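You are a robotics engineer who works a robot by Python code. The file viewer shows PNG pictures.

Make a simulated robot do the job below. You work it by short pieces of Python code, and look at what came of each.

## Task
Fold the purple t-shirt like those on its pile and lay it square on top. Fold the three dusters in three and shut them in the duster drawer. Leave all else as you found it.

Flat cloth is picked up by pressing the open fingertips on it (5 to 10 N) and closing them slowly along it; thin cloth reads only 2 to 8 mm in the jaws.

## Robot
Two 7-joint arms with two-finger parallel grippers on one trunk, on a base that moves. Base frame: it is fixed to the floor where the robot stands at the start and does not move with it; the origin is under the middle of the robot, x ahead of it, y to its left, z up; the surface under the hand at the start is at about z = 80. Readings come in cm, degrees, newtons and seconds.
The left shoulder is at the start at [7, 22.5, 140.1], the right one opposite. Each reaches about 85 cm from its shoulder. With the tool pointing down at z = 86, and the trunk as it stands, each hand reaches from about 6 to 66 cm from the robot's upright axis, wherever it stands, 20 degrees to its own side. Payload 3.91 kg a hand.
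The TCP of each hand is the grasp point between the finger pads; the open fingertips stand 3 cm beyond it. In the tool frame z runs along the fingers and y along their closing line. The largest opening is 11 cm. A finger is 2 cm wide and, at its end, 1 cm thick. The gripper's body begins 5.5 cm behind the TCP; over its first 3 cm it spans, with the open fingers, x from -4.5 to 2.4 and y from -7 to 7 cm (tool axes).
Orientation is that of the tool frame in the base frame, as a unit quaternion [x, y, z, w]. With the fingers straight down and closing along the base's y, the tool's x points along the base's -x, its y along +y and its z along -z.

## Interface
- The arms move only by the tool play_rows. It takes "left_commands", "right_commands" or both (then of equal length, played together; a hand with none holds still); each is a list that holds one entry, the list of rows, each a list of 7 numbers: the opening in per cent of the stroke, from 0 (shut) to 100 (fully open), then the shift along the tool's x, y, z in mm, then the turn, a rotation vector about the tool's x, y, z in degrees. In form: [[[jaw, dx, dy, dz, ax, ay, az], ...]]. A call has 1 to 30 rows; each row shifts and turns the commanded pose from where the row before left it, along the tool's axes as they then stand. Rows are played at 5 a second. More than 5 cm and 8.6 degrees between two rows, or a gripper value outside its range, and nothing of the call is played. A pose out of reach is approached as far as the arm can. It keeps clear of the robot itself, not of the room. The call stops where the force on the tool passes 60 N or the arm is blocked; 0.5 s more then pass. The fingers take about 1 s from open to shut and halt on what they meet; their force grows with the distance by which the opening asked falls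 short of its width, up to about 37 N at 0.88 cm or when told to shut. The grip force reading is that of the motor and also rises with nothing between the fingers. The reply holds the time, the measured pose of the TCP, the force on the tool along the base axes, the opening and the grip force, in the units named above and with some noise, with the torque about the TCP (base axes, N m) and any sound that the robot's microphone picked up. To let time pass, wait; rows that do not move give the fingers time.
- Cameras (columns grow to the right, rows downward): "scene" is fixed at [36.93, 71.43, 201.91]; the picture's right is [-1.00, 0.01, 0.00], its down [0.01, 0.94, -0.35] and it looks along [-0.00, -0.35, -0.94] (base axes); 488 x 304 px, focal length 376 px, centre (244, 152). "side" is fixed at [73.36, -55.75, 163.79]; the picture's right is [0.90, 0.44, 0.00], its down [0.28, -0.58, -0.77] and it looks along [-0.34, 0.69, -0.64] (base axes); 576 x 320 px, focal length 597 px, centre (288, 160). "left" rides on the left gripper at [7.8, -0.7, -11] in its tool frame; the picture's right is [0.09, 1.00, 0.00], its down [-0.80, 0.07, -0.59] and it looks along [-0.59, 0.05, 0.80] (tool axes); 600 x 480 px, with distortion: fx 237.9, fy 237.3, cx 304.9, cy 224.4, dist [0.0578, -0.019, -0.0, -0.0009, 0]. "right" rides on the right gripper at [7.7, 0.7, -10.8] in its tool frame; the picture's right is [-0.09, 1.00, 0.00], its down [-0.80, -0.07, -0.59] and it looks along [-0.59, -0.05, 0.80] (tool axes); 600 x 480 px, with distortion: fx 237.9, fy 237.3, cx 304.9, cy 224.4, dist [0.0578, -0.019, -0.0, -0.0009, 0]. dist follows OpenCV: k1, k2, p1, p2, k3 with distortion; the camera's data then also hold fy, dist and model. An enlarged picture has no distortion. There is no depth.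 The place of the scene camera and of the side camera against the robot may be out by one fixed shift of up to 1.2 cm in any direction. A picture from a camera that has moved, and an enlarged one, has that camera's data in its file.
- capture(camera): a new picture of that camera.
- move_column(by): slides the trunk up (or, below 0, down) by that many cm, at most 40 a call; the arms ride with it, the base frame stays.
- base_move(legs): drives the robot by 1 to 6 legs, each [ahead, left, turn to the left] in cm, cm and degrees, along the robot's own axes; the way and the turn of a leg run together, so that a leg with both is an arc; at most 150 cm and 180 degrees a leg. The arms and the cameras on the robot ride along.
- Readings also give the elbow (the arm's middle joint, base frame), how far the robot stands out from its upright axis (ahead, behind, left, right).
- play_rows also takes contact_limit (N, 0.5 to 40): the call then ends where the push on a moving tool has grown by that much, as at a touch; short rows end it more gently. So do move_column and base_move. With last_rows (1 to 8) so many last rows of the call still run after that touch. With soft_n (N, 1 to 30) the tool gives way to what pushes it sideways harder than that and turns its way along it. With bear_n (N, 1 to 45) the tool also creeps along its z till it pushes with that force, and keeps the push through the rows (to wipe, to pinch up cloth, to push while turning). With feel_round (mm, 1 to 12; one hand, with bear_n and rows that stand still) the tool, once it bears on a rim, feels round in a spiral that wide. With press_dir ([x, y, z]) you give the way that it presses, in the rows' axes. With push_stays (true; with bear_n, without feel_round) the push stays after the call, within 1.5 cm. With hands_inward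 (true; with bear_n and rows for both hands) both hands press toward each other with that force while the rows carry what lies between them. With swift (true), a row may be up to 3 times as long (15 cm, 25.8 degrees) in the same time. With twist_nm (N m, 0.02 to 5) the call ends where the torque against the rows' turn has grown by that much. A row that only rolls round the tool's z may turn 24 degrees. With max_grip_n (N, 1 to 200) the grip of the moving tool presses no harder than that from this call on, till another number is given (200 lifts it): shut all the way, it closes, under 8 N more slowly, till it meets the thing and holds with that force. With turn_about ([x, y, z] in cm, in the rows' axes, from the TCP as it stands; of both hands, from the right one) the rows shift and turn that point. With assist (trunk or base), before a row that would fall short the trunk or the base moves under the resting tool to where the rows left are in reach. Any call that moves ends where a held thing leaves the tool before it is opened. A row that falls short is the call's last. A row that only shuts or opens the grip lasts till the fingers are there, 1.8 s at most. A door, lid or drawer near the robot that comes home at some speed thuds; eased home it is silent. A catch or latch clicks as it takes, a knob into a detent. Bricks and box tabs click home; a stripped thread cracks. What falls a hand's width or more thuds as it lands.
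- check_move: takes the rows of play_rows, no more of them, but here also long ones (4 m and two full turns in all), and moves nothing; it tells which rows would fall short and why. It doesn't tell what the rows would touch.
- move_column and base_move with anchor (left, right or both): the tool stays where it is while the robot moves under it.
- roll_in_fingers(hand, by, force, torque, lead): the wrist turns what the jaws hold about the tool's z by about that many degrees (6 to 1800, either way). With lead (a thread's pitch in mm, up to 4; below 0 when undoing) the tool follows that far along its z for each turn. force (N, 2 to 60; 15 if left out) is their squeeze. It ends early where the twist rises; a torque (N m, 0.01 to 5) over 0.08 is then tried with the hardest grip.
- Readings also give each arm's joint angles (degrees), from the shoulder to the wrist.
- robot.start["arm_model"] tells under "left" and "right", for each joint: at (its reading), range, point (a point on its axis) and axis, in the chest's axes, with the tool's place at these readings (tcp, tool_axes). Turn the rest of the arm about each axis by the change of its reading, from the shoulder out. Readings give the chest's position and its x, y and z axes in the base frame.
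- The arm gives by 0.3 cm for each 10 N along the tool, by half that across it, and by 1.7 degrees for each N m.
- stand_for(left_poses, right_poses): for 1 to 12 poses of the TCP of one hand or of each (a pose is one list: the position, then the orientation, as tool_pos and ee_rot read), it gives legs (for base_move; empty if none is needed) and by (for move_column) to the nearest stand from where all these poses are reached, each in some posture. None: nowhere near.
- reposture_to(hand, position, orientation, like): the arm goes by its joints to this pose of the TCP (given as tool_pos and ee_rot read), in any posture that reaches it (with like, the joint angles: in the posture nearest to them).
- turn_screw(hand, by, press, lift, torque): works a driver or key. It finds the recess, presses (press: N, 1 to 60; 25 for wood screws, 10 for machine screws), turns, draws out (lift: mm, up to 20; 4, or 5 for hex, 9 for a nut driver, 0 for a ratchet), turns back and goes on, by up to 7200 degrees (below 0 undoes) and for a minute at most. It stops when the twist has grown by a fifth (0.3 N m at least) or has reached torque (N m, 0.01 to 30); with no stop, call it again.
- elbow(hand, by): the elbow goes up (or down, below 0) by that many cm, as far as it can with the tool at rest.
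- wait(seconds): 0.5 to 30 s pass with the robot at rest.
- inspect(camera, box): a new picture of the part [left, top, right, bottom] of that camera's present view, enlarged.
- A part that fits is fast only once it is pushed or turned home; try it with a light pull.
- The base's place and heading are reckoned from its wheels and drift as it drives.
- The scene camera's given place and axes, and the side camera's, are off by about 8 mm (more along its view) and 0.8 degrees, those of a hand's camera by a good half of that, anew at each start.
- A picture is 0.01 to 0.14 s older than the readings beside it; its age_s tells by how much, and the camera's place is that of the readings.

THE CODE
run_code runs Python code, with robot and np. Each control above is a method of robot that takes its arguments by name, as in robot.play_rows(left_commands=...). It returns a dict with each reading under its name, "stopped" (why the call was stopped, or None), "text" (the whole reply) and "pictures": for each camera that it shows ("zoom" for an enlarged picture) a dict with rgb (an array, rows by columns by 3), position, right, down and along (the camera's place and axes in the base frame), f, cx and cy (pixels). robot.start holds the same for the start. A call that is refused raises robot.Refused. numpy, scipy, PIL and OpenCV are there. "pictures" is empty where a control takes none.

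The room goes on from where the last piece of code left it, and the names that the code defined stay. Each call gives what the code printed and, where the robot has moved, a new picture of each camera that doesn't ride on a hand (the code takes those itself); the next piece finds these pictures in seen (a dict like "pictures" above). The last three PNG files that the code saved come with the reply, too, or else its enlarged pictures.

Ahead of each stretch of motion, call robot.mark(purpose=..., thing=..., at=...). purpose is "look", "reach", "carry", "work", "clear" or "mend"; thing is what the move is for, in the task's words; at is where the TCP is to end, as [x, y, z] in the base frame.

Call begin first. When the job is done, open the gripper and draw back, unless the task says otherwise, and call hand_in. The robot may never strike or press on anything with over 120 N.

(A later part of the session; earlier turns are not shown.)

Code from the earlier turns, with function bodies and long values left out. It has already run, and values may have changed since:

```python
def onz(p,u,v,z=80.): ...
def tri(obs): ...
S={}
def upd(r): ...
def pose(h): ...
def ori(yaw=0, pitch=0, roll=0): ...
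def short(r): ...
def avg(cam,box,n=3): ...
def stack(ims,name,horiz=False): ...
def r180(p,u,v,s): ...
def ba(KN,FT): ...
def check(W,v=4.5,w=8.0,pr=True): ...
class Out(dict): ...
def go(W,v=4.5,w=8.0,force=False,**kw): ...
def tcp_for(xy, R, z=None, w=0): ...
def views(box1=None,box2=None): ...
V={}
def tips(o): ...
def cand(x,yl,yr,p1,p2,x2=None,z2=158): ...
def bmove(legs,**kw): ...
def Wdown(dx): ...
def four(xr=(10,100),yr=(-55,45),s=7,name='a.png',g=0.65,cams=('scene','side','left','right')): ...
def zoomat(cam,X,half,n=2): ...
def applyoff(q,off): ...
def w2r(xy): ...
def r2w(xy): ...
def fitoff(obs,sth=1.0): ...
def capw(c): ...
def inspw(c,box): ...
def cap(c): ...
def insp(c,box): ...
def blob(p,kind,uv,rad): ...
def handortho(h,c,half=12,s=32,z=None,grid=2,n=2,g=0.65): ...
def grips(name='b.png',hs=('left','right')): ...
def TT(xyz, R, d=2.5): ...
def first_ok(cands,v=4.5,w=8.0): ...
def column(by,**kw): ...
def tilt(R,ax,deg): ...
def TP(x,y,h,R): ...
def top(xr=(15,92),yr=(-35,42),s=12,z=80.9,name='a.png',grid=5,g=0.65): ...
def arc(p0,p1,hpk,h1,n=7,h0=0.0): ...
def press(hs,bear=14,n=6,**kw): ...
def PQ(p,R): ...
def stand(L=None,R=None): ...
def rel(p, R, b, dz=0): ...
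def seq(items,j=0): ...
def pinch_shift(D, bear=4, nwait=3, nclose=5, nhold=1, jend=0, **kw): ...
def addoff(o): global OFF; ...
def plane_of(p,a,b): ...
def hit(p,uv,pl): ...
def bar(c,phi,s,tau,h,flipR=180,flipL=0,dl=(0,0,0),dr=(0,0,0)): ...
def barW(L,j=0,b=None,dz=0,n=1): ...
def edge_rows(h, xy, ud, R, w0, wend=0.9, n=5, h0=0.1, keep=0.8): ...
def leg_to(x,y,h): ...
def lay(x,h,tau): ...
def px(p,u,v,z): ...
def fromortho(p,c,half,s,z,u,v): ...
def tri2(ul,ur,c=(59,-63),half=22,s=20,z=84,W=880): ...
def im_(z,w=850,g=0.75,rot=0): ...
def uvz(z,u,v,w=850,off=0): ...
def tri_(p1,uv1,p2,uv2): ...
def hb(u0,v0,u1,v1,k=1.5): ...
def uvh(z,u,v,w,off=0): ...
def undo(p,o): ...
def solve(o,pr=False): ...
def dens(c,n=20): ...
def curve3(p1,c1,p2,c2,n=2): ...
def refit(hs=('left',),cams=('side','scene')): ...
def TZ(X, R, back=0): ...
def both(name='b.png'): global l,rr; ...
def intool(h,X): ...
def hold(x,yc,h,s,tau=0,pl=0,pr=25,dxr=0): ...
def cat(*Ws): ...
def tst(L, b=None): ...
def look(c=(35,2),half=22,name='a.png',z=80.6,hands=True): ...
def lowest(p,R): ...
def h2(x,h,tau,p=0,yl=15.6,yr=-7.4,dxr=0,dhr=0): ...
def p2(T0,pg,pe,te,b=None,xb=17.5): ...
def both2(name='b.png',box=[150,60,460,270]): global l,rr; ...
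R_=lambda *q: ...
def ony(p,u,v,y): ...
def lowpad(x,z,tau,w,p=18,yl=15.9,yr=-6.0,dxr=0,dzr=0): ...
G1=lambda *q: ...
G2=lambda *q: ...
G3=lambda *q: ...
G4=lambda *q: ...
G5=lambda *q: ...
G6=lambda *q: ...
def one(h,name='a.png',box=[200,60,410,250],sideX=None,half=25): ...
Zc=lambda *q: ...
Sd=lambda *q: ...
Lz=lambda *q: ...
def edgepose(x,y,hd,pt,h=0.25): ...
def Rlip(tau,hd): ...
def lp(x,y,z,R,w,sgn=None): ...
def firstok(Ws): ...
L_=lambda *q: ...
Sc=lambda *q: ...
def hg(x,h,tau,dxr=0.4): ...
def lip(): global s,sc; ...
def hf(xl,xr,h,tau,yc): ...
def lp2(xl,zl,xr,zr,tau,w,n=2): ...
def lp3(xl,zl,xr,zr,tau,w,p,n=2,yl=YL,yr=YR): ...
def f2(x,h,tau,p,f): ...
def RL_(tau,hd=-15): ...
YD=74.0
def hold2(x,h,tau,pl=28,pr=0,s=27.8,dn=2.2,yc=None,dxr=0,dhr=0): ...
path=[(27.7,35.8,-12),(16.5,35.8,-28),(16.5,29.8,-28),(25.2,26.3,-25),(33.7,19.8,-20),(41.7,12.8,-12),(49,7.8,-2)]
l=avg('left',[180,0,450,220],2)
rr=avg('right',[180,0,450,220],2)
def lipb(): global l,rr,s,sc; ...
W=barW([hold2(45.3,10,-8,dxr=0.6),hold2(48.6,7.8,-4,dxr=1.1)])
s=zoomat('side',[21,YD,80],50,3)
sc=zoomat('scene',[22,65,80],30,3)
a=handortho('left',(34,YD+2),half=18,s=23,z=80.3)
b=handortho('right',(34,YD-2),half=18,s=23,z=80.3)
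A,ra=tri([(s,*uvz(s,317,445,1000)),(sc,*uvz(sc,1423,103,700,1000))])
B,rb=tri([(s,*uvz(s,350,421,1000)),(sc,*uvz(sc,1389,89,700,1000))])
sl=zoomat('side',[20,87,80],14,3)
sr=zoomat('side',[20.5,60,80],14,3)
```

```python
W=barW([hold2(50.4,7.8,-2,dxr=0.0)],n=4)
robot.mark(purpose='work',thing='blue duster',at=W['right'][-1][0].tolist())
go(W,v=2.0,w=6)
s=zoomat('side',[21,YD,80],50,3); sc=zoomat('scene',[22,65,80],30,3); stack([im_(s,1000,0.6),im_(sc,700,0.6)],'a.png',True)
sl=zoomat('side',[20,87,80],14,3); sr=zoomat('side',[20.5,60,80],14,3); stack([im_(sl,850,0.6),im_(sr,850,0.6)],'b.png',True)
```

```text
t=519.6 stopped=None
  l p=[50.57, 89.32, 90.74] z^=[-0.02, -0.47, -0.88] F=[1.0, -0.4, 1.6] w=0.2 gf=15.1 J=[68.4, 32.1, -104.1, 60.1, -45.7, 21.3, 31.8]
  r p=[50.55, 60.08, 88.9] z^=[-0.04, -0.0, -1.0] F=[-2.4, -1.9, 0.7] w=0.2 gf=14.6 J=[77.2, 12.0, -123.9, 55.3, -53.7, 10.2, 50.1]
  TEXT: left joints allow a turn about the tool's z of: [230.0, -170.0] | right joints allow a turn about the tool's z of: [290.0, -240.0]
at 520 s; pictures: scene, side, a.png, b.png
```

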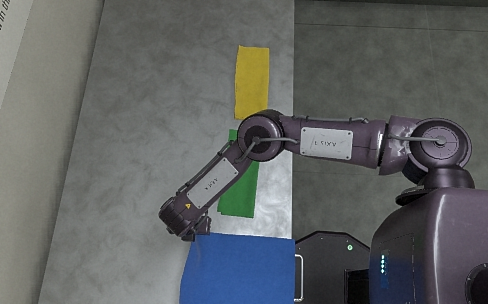

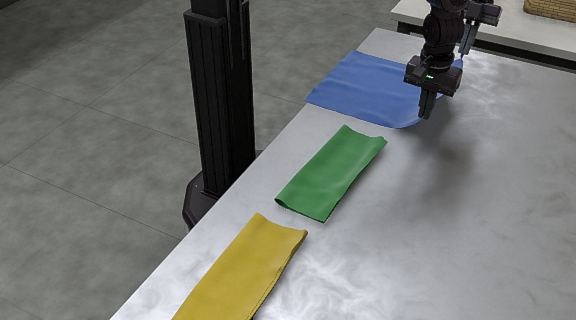

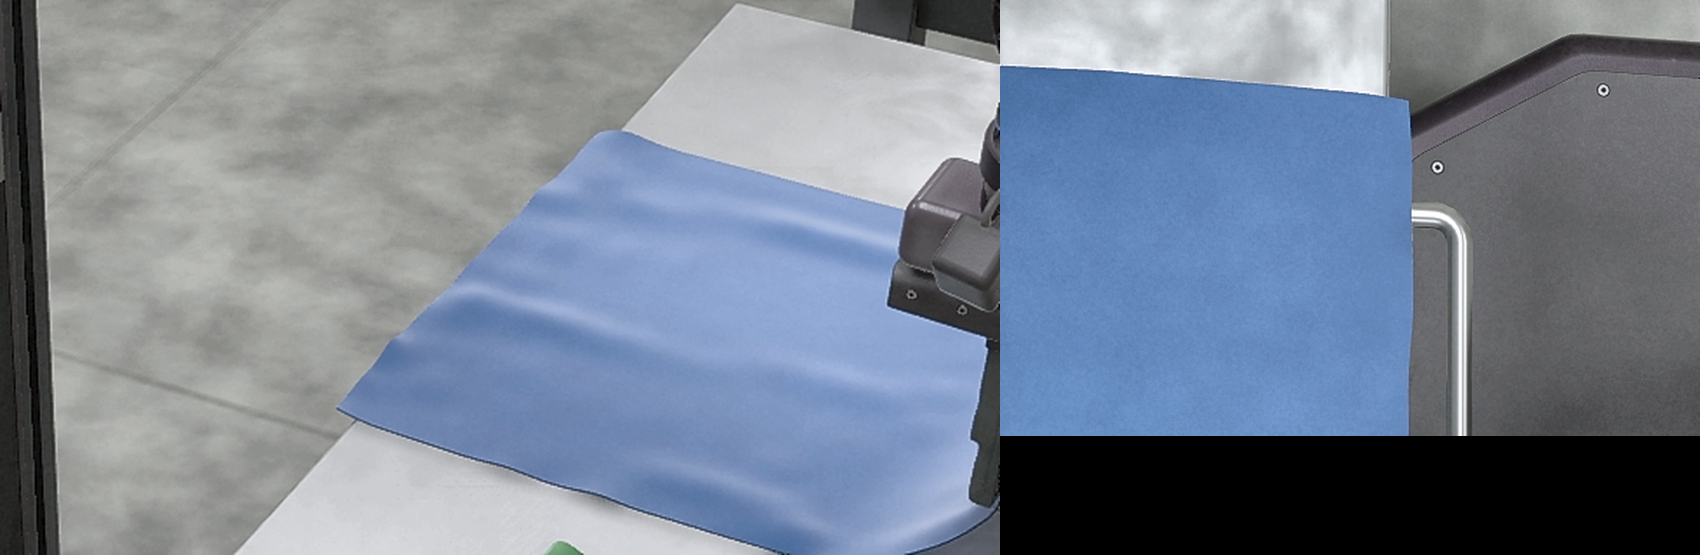

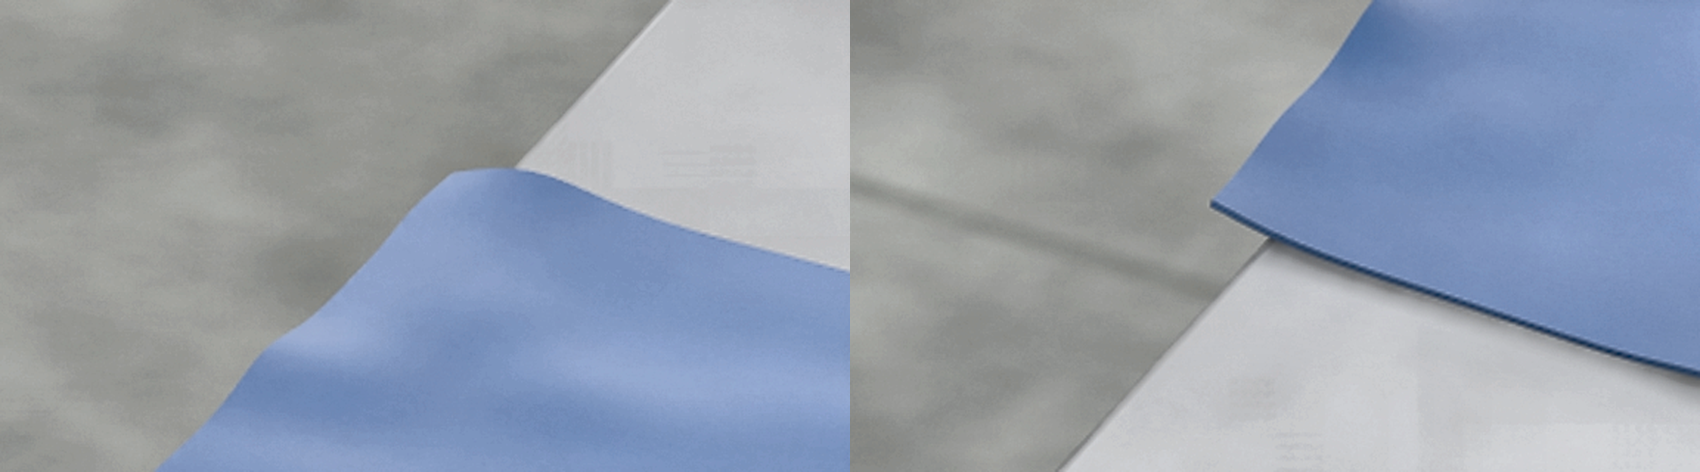

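```python
A,ra=tri([(s,*uvz(s,337,408,1000)),(sc,*uvz(sc,1409,101,700,1000))]); print('right near corner',A.round(2),ra)
print('left near corner',onz(sl,*uvz(sl,455,173,850),z=80.3).round(2),onz(sl,*uvz(sl,455,173,850),z=80.0).round(2))
def two(xl,hl,xr,hr,tau,pl=28,pr=0,yl=YD+13.9,yr=YD-13.9):
    Rl=tilt(ori(-90,pl),[0,-1,0],tau); Rr_=tilt(ori(90,pr),[0,-1,0],tau)
    return (TP(xl,yl,hl,Rl),Rl),(TP(xr,yr,hr,Rr_),Rr_)
F1=[two(45.5,8.8,45.8,6.5,9,26,0),two(40.3,8.4,41.3,6.4,21,24,2),two(35.8,5.6,37.7,4.4,32,22,4),two(33.1,2.0,35.7,1.9,40,22,5)]
W=barW(F1,n=3)
robot.mark(purpose='work',thing='blue duster',at=W['right'][-1][0].tolist())
go(W,v=1.8,w=5)
lipb()
```

```text
right near corner [19.5  59.97 80.31] [np.float64(0.03719793809724308), np.float64(0.03719793809724002)]
left near corner [19.77 88.7  80.3 ] [19.57 89.2  80.  ]
t=523.2 stopped=None
  l p=[31.24, 89.0, 84.55] z^=[0.59, -0.37, -0.71] F=[0.5, 0.8, 3.4] w=0.2 gf=14.7 J=[40.1, 53.0, -118.5, 100.3, 30.1, -23.9, -5.6]
  r p=[33.76, 59.91, 84.46] z^=[0.64, 0.09, -0.76] F=[-0.7, 0.6, -0.3] w=0.2 gf=14.1 J=[63.1, 31.2, -144.5, 99.8, 24.5, -57.1, 23.6]
  TEXT: left joints allow a turn about the tool's z of: [180.0, -250.0] | right joints allow a turn about the tool's z of: [260.0, -200.0]
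at 523 s; pictures: scene, side, a.png, b.png
```

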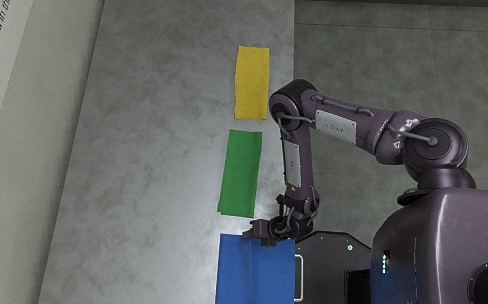

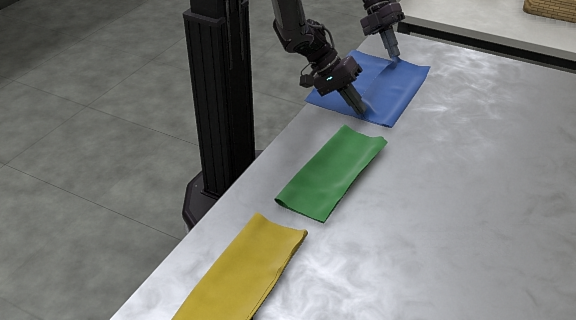

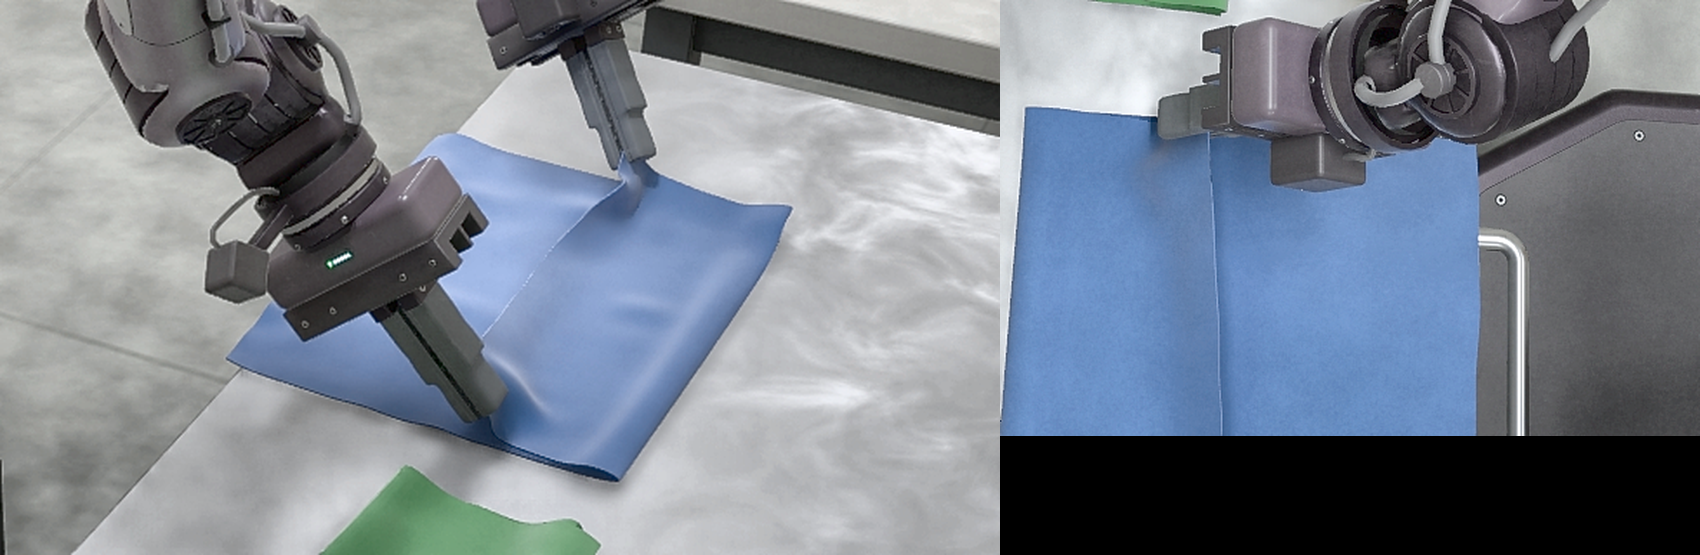

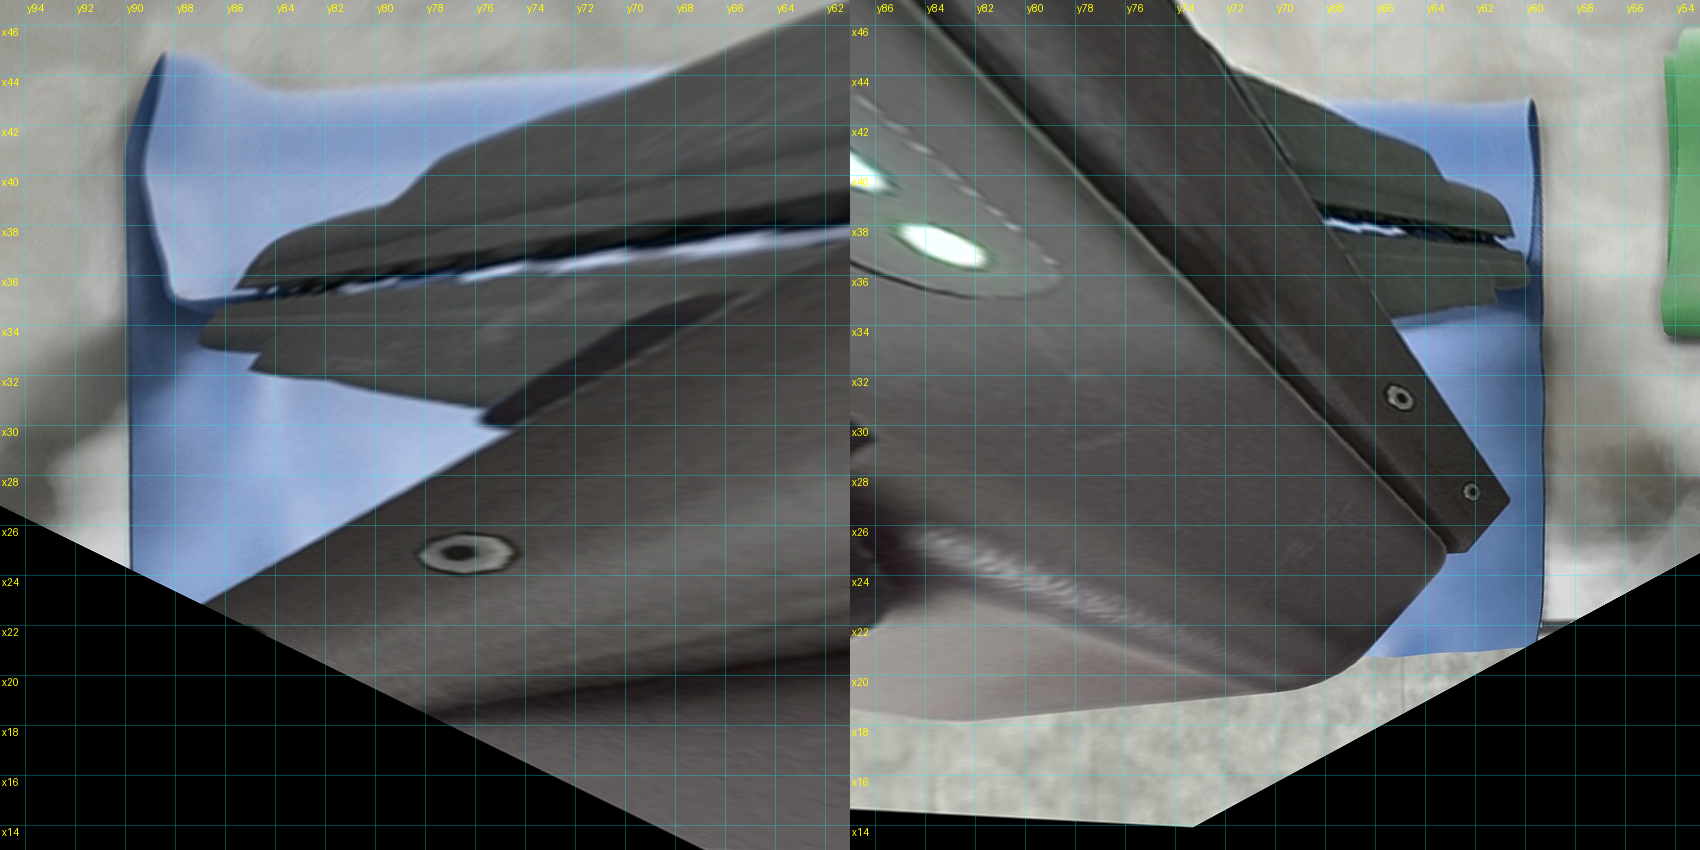

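```python
f=lambda u,v,z: onz(sc,*uvz(sc,u,v,700,1000),z=z).round(2)
print('near',f(1478,160,80.3),f(1476,430,80.3)); print('flap',f(1210,140,82.5),f(1218,300,81),f(1221,430,80.8)); print('crease',f(1026,107,80.7),f(1003,380,80.7)); print('table edge',f(1459,100,80.2))
g_=lambda u,v,z: onz(s,*uvz(s,u,v,1000),z=z).round(2)
print('side: near',g_(226,359,80.3),g_(438,135,80.2),'crease',g_(619,480,80.6),g_(792,207,81.3),g_(775,250,80.9),'flap',g_(485,335,81.3),g_(545,260,80.8),g_(600,205,81))
```

```text
near [19.45 60.76 80.3 ] [19.47 74.   80.3 ]
flap [33.42 60.68 82.5 ] [32.65 68.45 81.  ] [32.23 74.64 80.8 ]
crease [43.11 59.27 80.7 ] [43.29 72.84 80.7 ]
table edge [20.45 57.71 80.2 ]
side: near [19.49 59.89 80.3 ] [19.61 88.9  80.2 ] crease [42.88 59.29 80.6 ] [42.42 89.22 81.3 ] [42.92 84.69 80.9 ] flap [31.73 67.61 81.3 ] [31.44 77.34 80.8 ] [32.1  84.42 81.  ]
at 523 s; pictures: none, as the robot has not moved
```

```python
W=barW([two(33.3,0.95,35.9,0.75,40,22,5)],n=3)
robot.mark(purpose='work',thing='blue duster',at=(W['right'][-1][0]-[1,0,0]).tolist())
r=go(W,v=1.0,w=5,contact_limit=8)
k={}
for h in('left','right'):
    d=pose(h)[1].inv().apply([-2.6,0,0]); k[h+'_commands']=[[[0,0,0,0,0,0,0]]*2+[[0,*map(float,d),0,0,0]]*4]
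r=upd(robot.play_rows(**k,bear_n=4)); print(short(r)); print([l_ for l_ in r['text'].split('\n') if not l_.startswith(('time_s','left_','right_','trunk','robot x','stands','chest'))])
s=zoomat('side',[30,YD,81],62,3); sc=zoomat('scene',[26,64,80],36,3); stack([im_(s,1000,0.6),im_(sc,700,0.6)],'a.png',True)
```

```text
t=524.9 stopped=None
  l p=[31.57, 89.06, 83.37] z^=[0.59, -0.37, -0.71] F=[-1.2, -0.2, 1.7] w=0.2 gf=15.7 J=[39.4, 51.3, -118.2, 97.1, 30.0, -22.9, -4.4]
  r p=[34.03, 59.94, 83.3] z^=[0.64, 0.09, -0.77] F=[-0.8, -0.4, 2.8] w=0.2 gf=14.6 J=[58.3, 33.4, -138.8, 97.0, 24.2, -54.4, 19.1]
  TEXT: left joints allow a turn about the tool's z of: [180.0, -260.0] | right joints allow a turn about the tool's z of: [260.0, -200.0]
t=526.6 stopped=None
  l p=[30.9, 88.97, 83.24] z^=[0.6, -0.37, -0.71] F=[1.8, 0.4, 5.3] w=0.2 gf=14.2 J=[38.4, 51.0, -118.4, 97.1, 31.5, -22.9, -5.3]
  r p=[33.29, 59.97, 83.19] z^=[0.64, 0.09, -0.76] F=[0.9, 0.1, 7.8] w=0.2 gf=14.2 J=[57.8, 32.8, -140.2, 97.0, 26.9, -55.2, 18.3]
["left joints allow a turn about the tool's z of: [180.0, -260.0]", "right joints allow a turn about the tool's z of: [260.0, -200.0]"]
at 527 s; pictures: scene, side, a.png
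```

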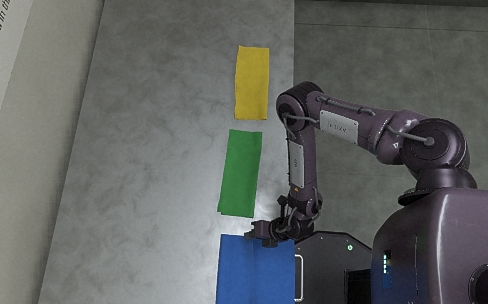

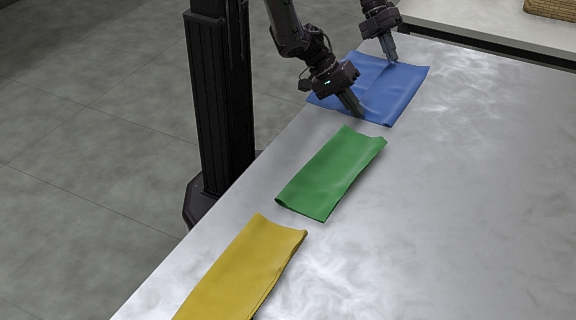

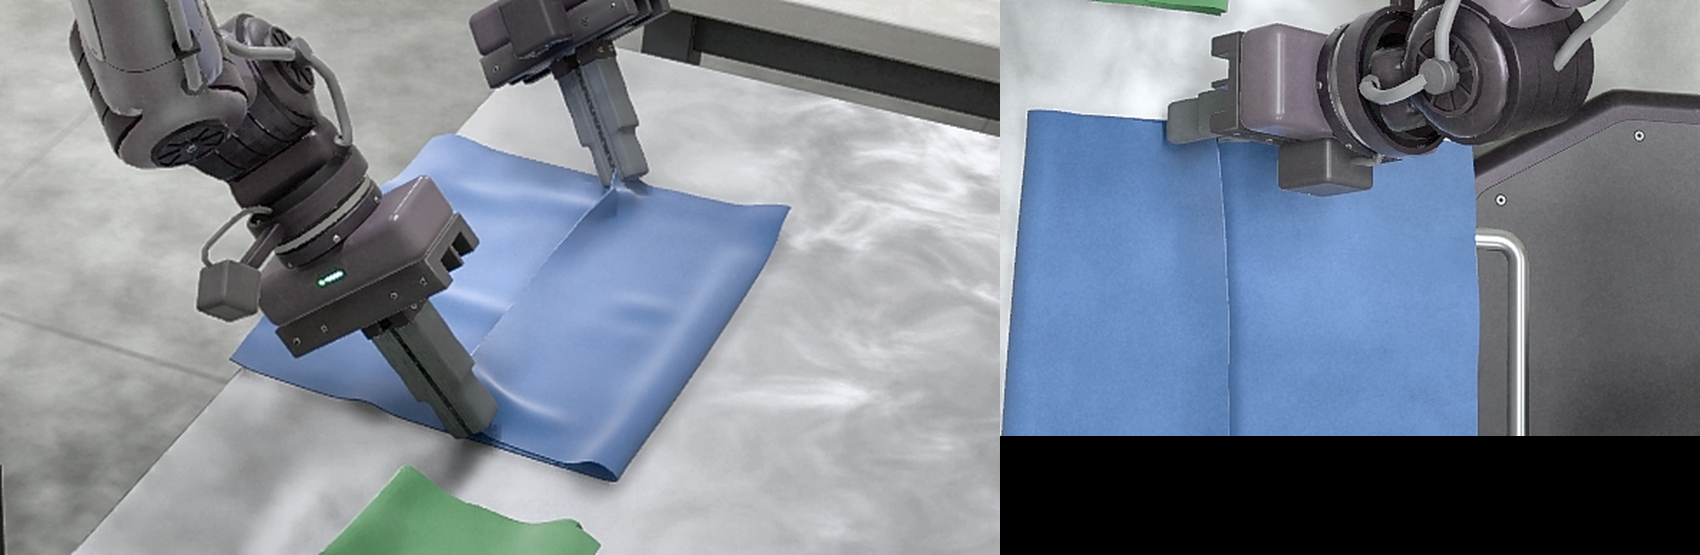

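```python
pl_,Rl_=pose('left'); pr_,Rr_=pose('right')
W={'left':[(pl_+[0,0,0.7],Rl_,13,3),(pl_+[0,0,0.9]-Rl_.apply([0,0,1.5]),Rl_,16,2),(pl_+[0,0,1.2]-Rl_.apply([0,0,4.5]),Rl_,16,2)],
   'right':[(pr_+[0,0,0.7],Rr_,13,3),(pr_+[0,0,0.9]-Rr_.apply([0,0,1.5]),Rr_,16,2),(pr_+[0,0,1.2]-Rr_.apply([0,0,4.5]),Rr_,16,2)]}
W2=barW([two(26,3.5,27,3.5,16,10,2,86.6,61.5),two(23.2,1.2,23.2,1.2,0,0,0,86.0,62.0)],j=5)
print(check(cat(W,W2),v=2.5,w=8))
robot.mark(purpose='clear',thing='blue duster',at=W['right'][-1][0].tolist())
go(W,v=2.5)
robot.mark(purpose='reach',thing='blue duster',at=W2['right'][-1][0].tolist())
go(W2,v=2.5,w=8)
s=zoomat('side',[30,YD,81],62,3); sc=zoomat('scene',[26,64,80],36,3); stack([im_(s,1000,0.6),im_(sc,700,0.6)],'a.png',True)
a=handortho('left',(30,YD+8),half=15,s=28,z=80.4); b=handortho('right',(30,YD-8),half=15,s=28,z=80.4); stack([a,b],'b.png',True)
print(S['left_elbow'],S['right_elbow'])
```

```text
CHECK: every row is in reach
True
t=528.5 stopped=None
  l p=[28.07, 90.62, 87.46] z^=[0.59, -0.37, -0.71] F=[1.8, -1.6, 1.9] w=1.76 gf=0.0 J=[40.0, 60.1, -120.7, 108.8, 33.4, -23.7, -10.4]
  r p=[30.32, 59.49, 87.63] z^=[0.64, 0.09, -0.76] F=[0.5, -0.4, 0.2] w=1.76 gf=0.0 J=[50.8, 43.6, -132.0, 108.5, 39.7, -56.2, -4.8]
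  TEXT: left joints allow a turn about the tool's z of: [170.0, -190.0] | right joints allow a turn about the tool's z of: [270.0, -180.0]
t=530.6 stopped=None
  l p=[23.26, 85.98, 84.48] z^=[0.0, 0.0, -1.0] F=[0.4, -0.8, 2.3] w=0.7 gf=0.1 J=[43.2, 39.1, -97.3, 102.5, -56.5, -42.3, 52.6]
  r p=[23.17, 62.03, 84.55] z^=[-0.0, -0.0, -1.0] F=[-1.1, -1.0, 0.8] w=0.73 gf=0.1 J=[28.2, 38.4, -78.5, 101.3, -62.6, -50.0, 44.8]
  TEXT: left joints allow a turn about the tool's z of: [250.0, -300.0] | right joints allow a turn about the tool's z of: [300.0, -250.0]
[19.5, 113.5, 122.1] [15.3, 34.0, 118.5]
at 531 s; pictures: scene, side, a.png, b.png
```

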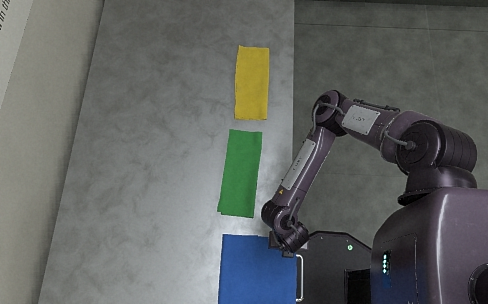

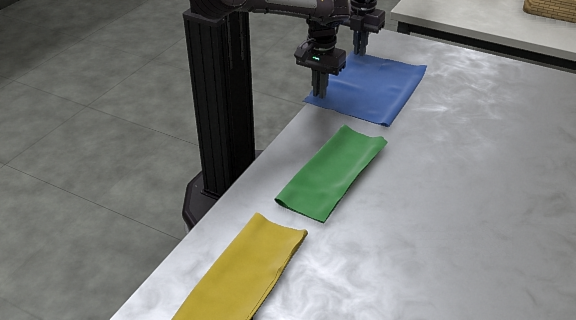

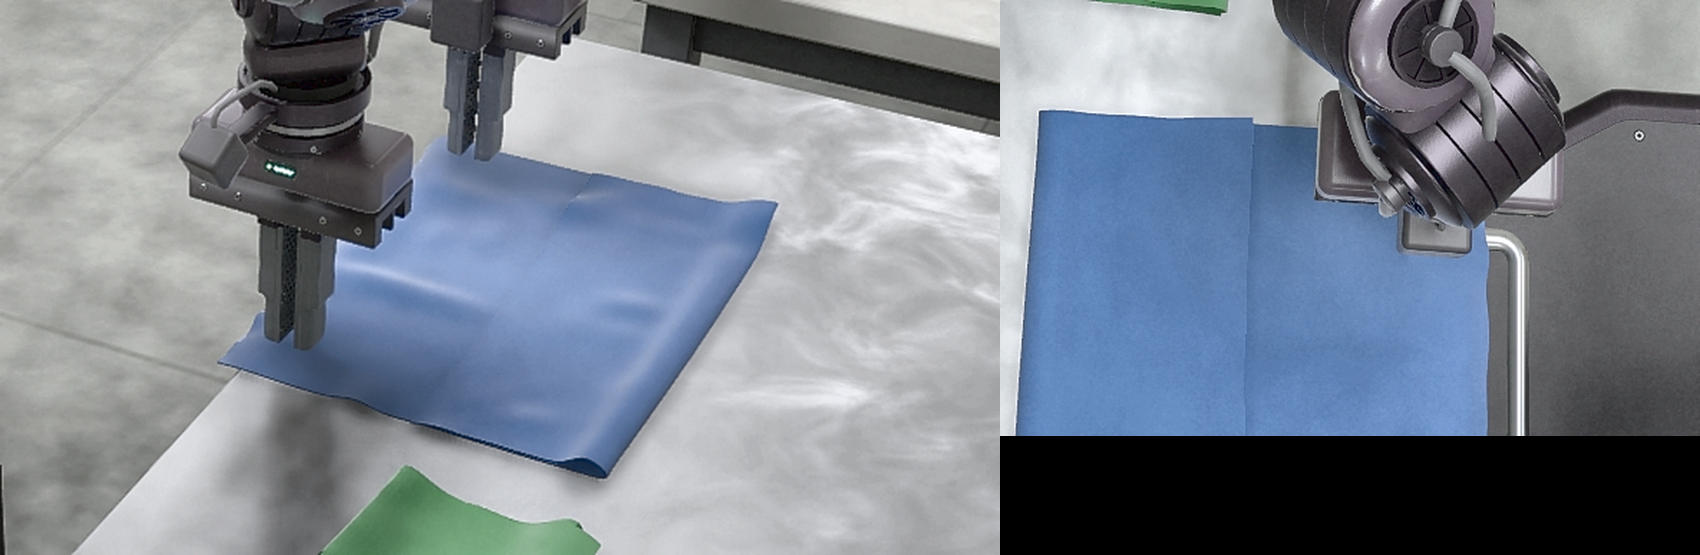

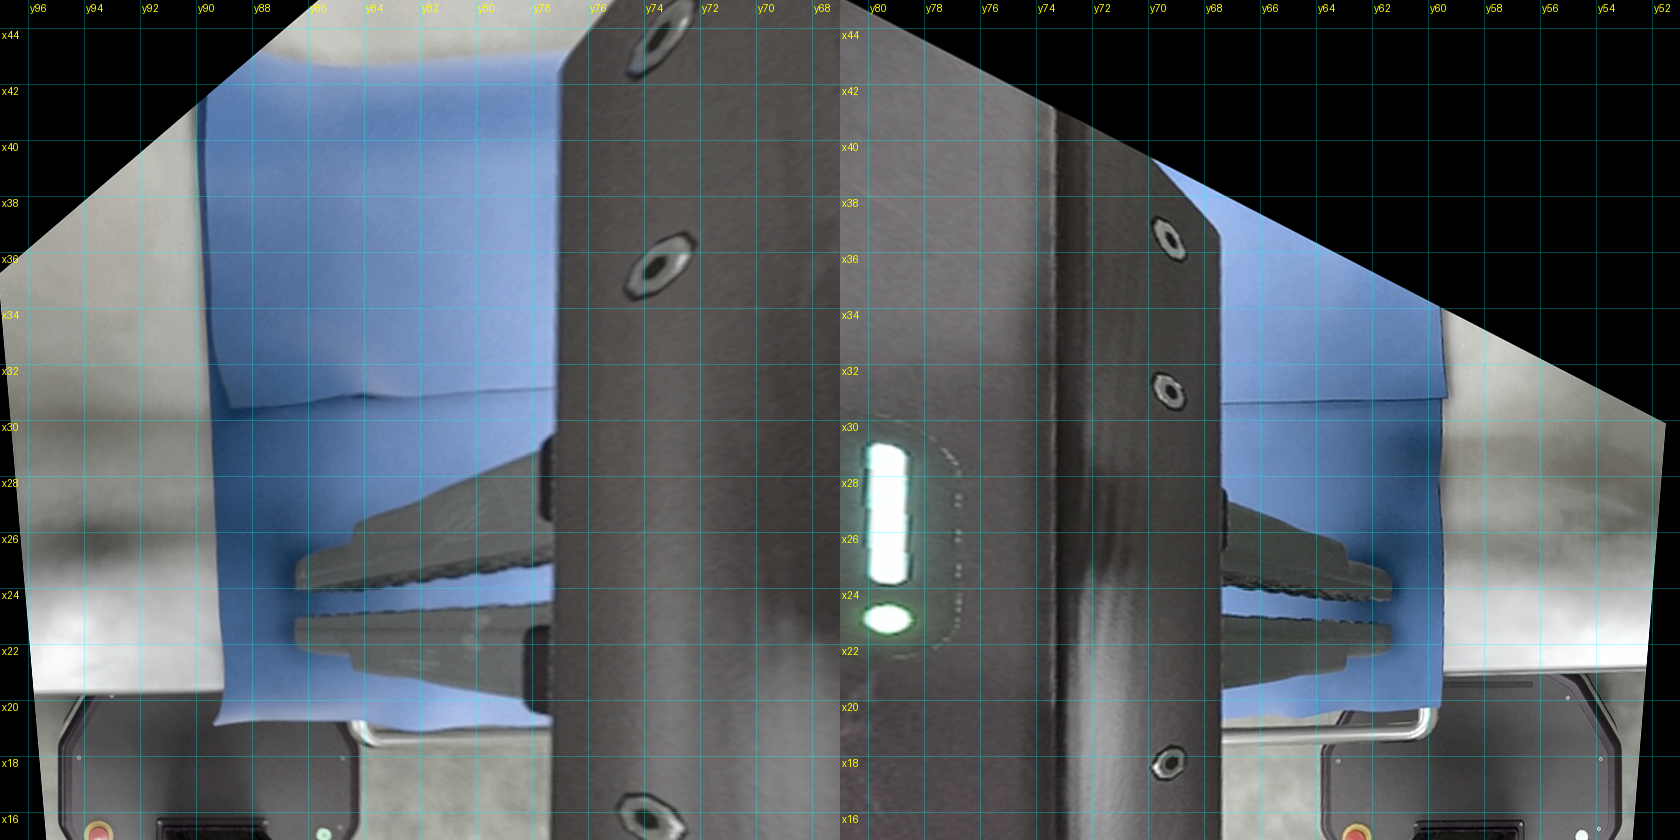

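```python
YL,YR=87.4,61.3
def lpb(dx,z,tau,w,p=20,eL=20.3,eR=20.9,dzr=0):
    # lower pad tip dx from the table's face, each hand at its own edge
    return lowpad(eL+dx,z,tau,w,p,YL,YR,eR-eL,dzr)
WA=cat(barW([two(22.3,2.4,22.3,2.4,3,2,2,86.2,61.9),two(18.5,3.2,19,3.2,35,13,13,87,61.5)],j=15),lpb(-4.6,79.2,68,3.2))
print(check(WA,v=3,w=8))
robot.mark(purpose='work',thing='blue duster',at=[22.5,62,83.2])
W=barW([two(23.2,0.2,23.2,0.2,0,0,0,86.0,62.0)],j=5,n=2); r=go(W,contact_limit=8)
k={}
for h in('left','right'):
    d=pose(h)[1].inv().apply([-2.6,0,0]); k[h+'_commands']=[[[5,0,0,0,0,0,0]]*3+[[5,*map(float,d),0,0,0]]*3]
r=upd(robot.play_rows(**k,bear_n=5)); print(short(r))
robot.mark(purpose='reach',thing='blue duster',at=WA['right'][-1][0].tolist())
go(WA,v=3,w=8)
both2('b.png',[190,40,420,250])
sl=zoomat('side',[19,87,80],18,3); sr=zoomat('side',[19.5,61,80],20,3); stack([im_(sl,850,0.6),im_(sr,850,0.6)],'a.png',True)
```

```text
CHECK: every row is in reach
True
t=531.5 stopped=None
  l p=[23.23, 85.98, 83.45] z^=[0.0, 0.0, -1.0] F=[0.9, 1.0, 1.5] w=0.7 gf=0.0 J=[42.6, 38.5, -97.9, 100.7, -54.3, -42.2, 50.7]
  r p=[23.26, 61.98, 83.43] z^=[-0.0, 0.0, -1.0] F=[-1.9, -0.9, 0.1] w=0.73 gf=0.0 J=[27.9, 38.3, -79.4, 99.4, -59.1, -49.2, 41.8]
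  TEXT: left joints allow a turn about the tool's z of: [250.0, -290.0] | right joints allow a turn about the tool's z of: [290.0, -250.0]
t=533.3 stopped=None
  l p=[22.49, 85.98, 83.1] z^=[0.01, 0.0, -1.0] F=[-1.5, -0.9, 5.9] w=0.0 gf=1.3 J=[41.8, 38.7, -98.5, 100.9, -53.0, -43.0, 50.1]
  r p=[22.53, 62.08, 83.18] z^=[-0.0, 0.01, -1.0] F=[-0.5, 0.1, 7.7] w=0.48 gf=0.2 J=[27.3, 38.5, -80.1, 99.8, -57.6, -49.7, 41.1]
t=536.2 stopped=None
  l p=[13.68, 88.53, 81.7] z^=[0.87, -0.35, -0.35] F=[0.9, -0.2, 0.2] w=3.19 gf=0.1 J=[-1.3, 33.1, -114.0, 67.9, 83.9, -3.0, -30.1]
  r p=[14.22, 60.27, 81.59] z^=[0.87, 0.33, -0.35] F=[0.2, -0.2, -1.3] w=3.19 gf=0.0 J=[-4.3, 31.5, -107.9, 68.2, 81.3, -0.8, -33.0]
  TEXT: left joints allow a turn about the tool's z of: [140.0, -290.0] | right joints allow a turn about the tool's z of: [290.0, -140.0]
at 536 s; pictures: scene, side, b.png, a.png
```

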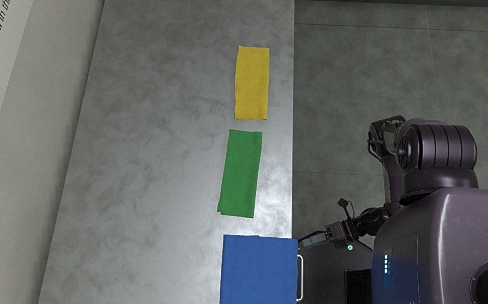

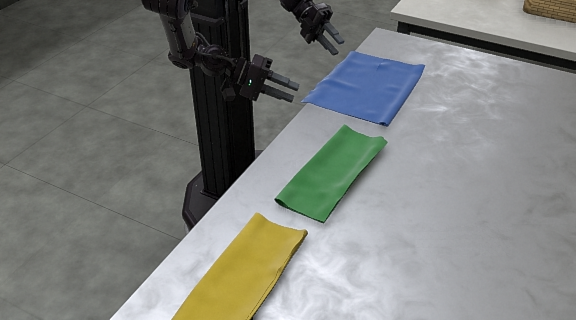

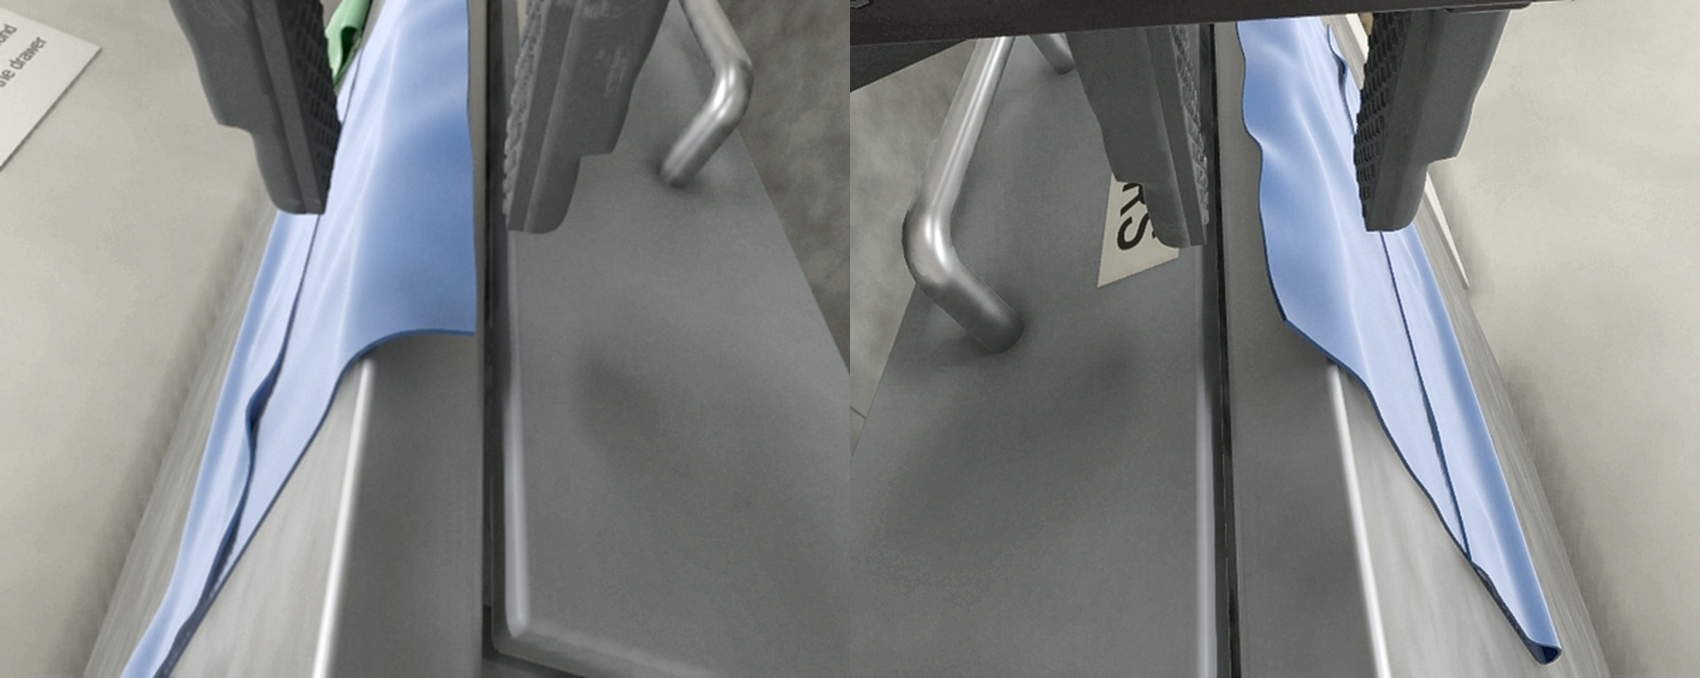

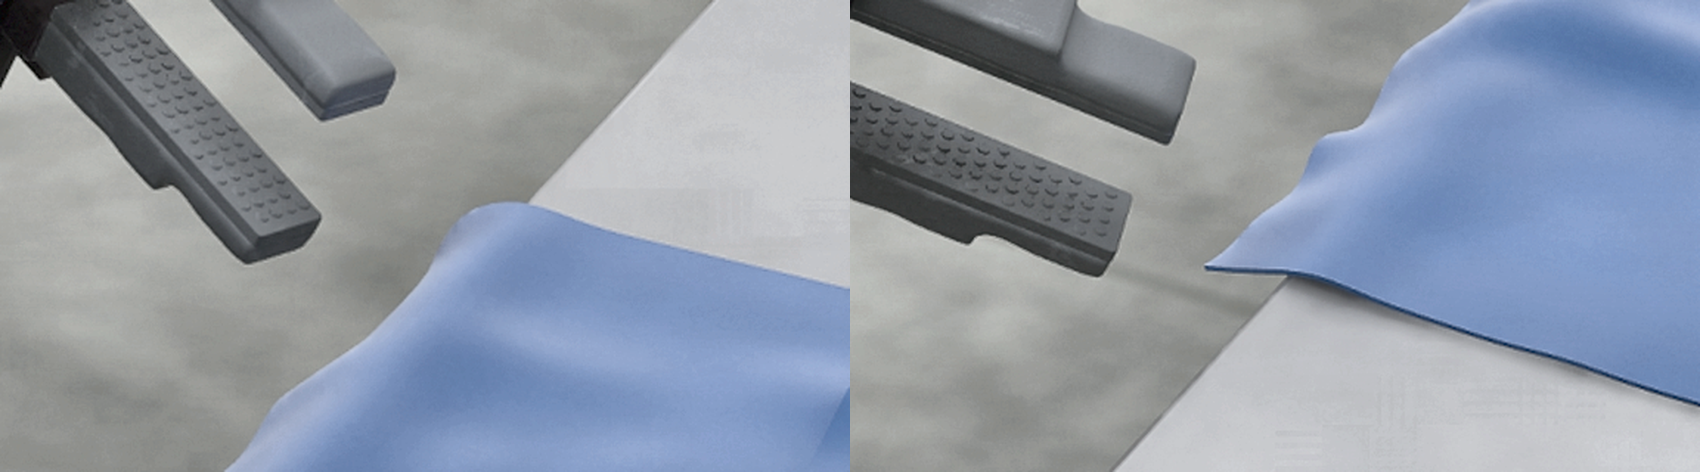

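```python
V['l_h']=l; V['r_h']=rr
print('right corner',tri([(rr,*uvh(rr,1285,320,850,850)),(sr,*uvz(sr,1205,268,850,850))]))
print('right at table edge',tri([(rr,*uvh(rr,1340,362,850,850)),(sr,*uvz(sr,1293,274,850,850))]))
for y in (88.5,89.0,89.5): print('left corner',ony(l,*uvh(l,473,332,850),y).round(2),ony(l,*uvh(l,405,332,850),y).round(2),'edge',ony(l,*uvh(l,366,362,850),y).round(2))
print('left hem at y87.4',[ony(l,*uvh(l,u,v,850),87.4).round(2) for u,v in[(474,280),(472,250),(471,220)]])
print('left post base',tri([(l,*uvh(l,678,178,850)),(rr,*uvh(rr,1062,62,850,850))]))
sc=zoomat('scene',[18.5,69,73],22,3); V['sc_h']=sc; im_(sc,900,0.6).save('a.png')
lw=avg('left',[0,0,600,300],2); rw=avg('right',[0,0,600,300],2); V['lw']=lw; V['rw']=rw; stack([im_(lw,1200,0.6,180),im_(rw,1200,0.6,180)],'b.png')
```

```text
right corner (array([18.59569008, 59.51894875, 79.57847901]), [np.float64(0.15403453456349814), np.float64(0.15403453456350422)])
right at table edge (array([20.59757897, 59.67948436, 79.99394008]), [np.float64(0.14136209976811226), np.float64(0.14136209976810268)])
left corner [18.83 88.5  78.18] [19.53 88.5  79.46] edge [20.88 88.5  79.84]
left corner [18.27 89.   78.43] [18.94 89.   79.66] edge [20.23 89.   80.02]
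left corner [17.72 89.5  78.69] [18.35 89.5  79.85] edge [19.58 89.5  80.2 ]
left hem at y87.4 [array([18.48, 87.4 , 78.35]), array([17.67, 87.4 , 78.78]), array([16.89, 87.4 , 79.17])]
left post base (array([20.06742085, 77.81416296, 70.09699575]), [np.float64(0.1738326736187309), np.float64(0.17383267361872368)])
at 536 s; pictures: a.png, b.png
```

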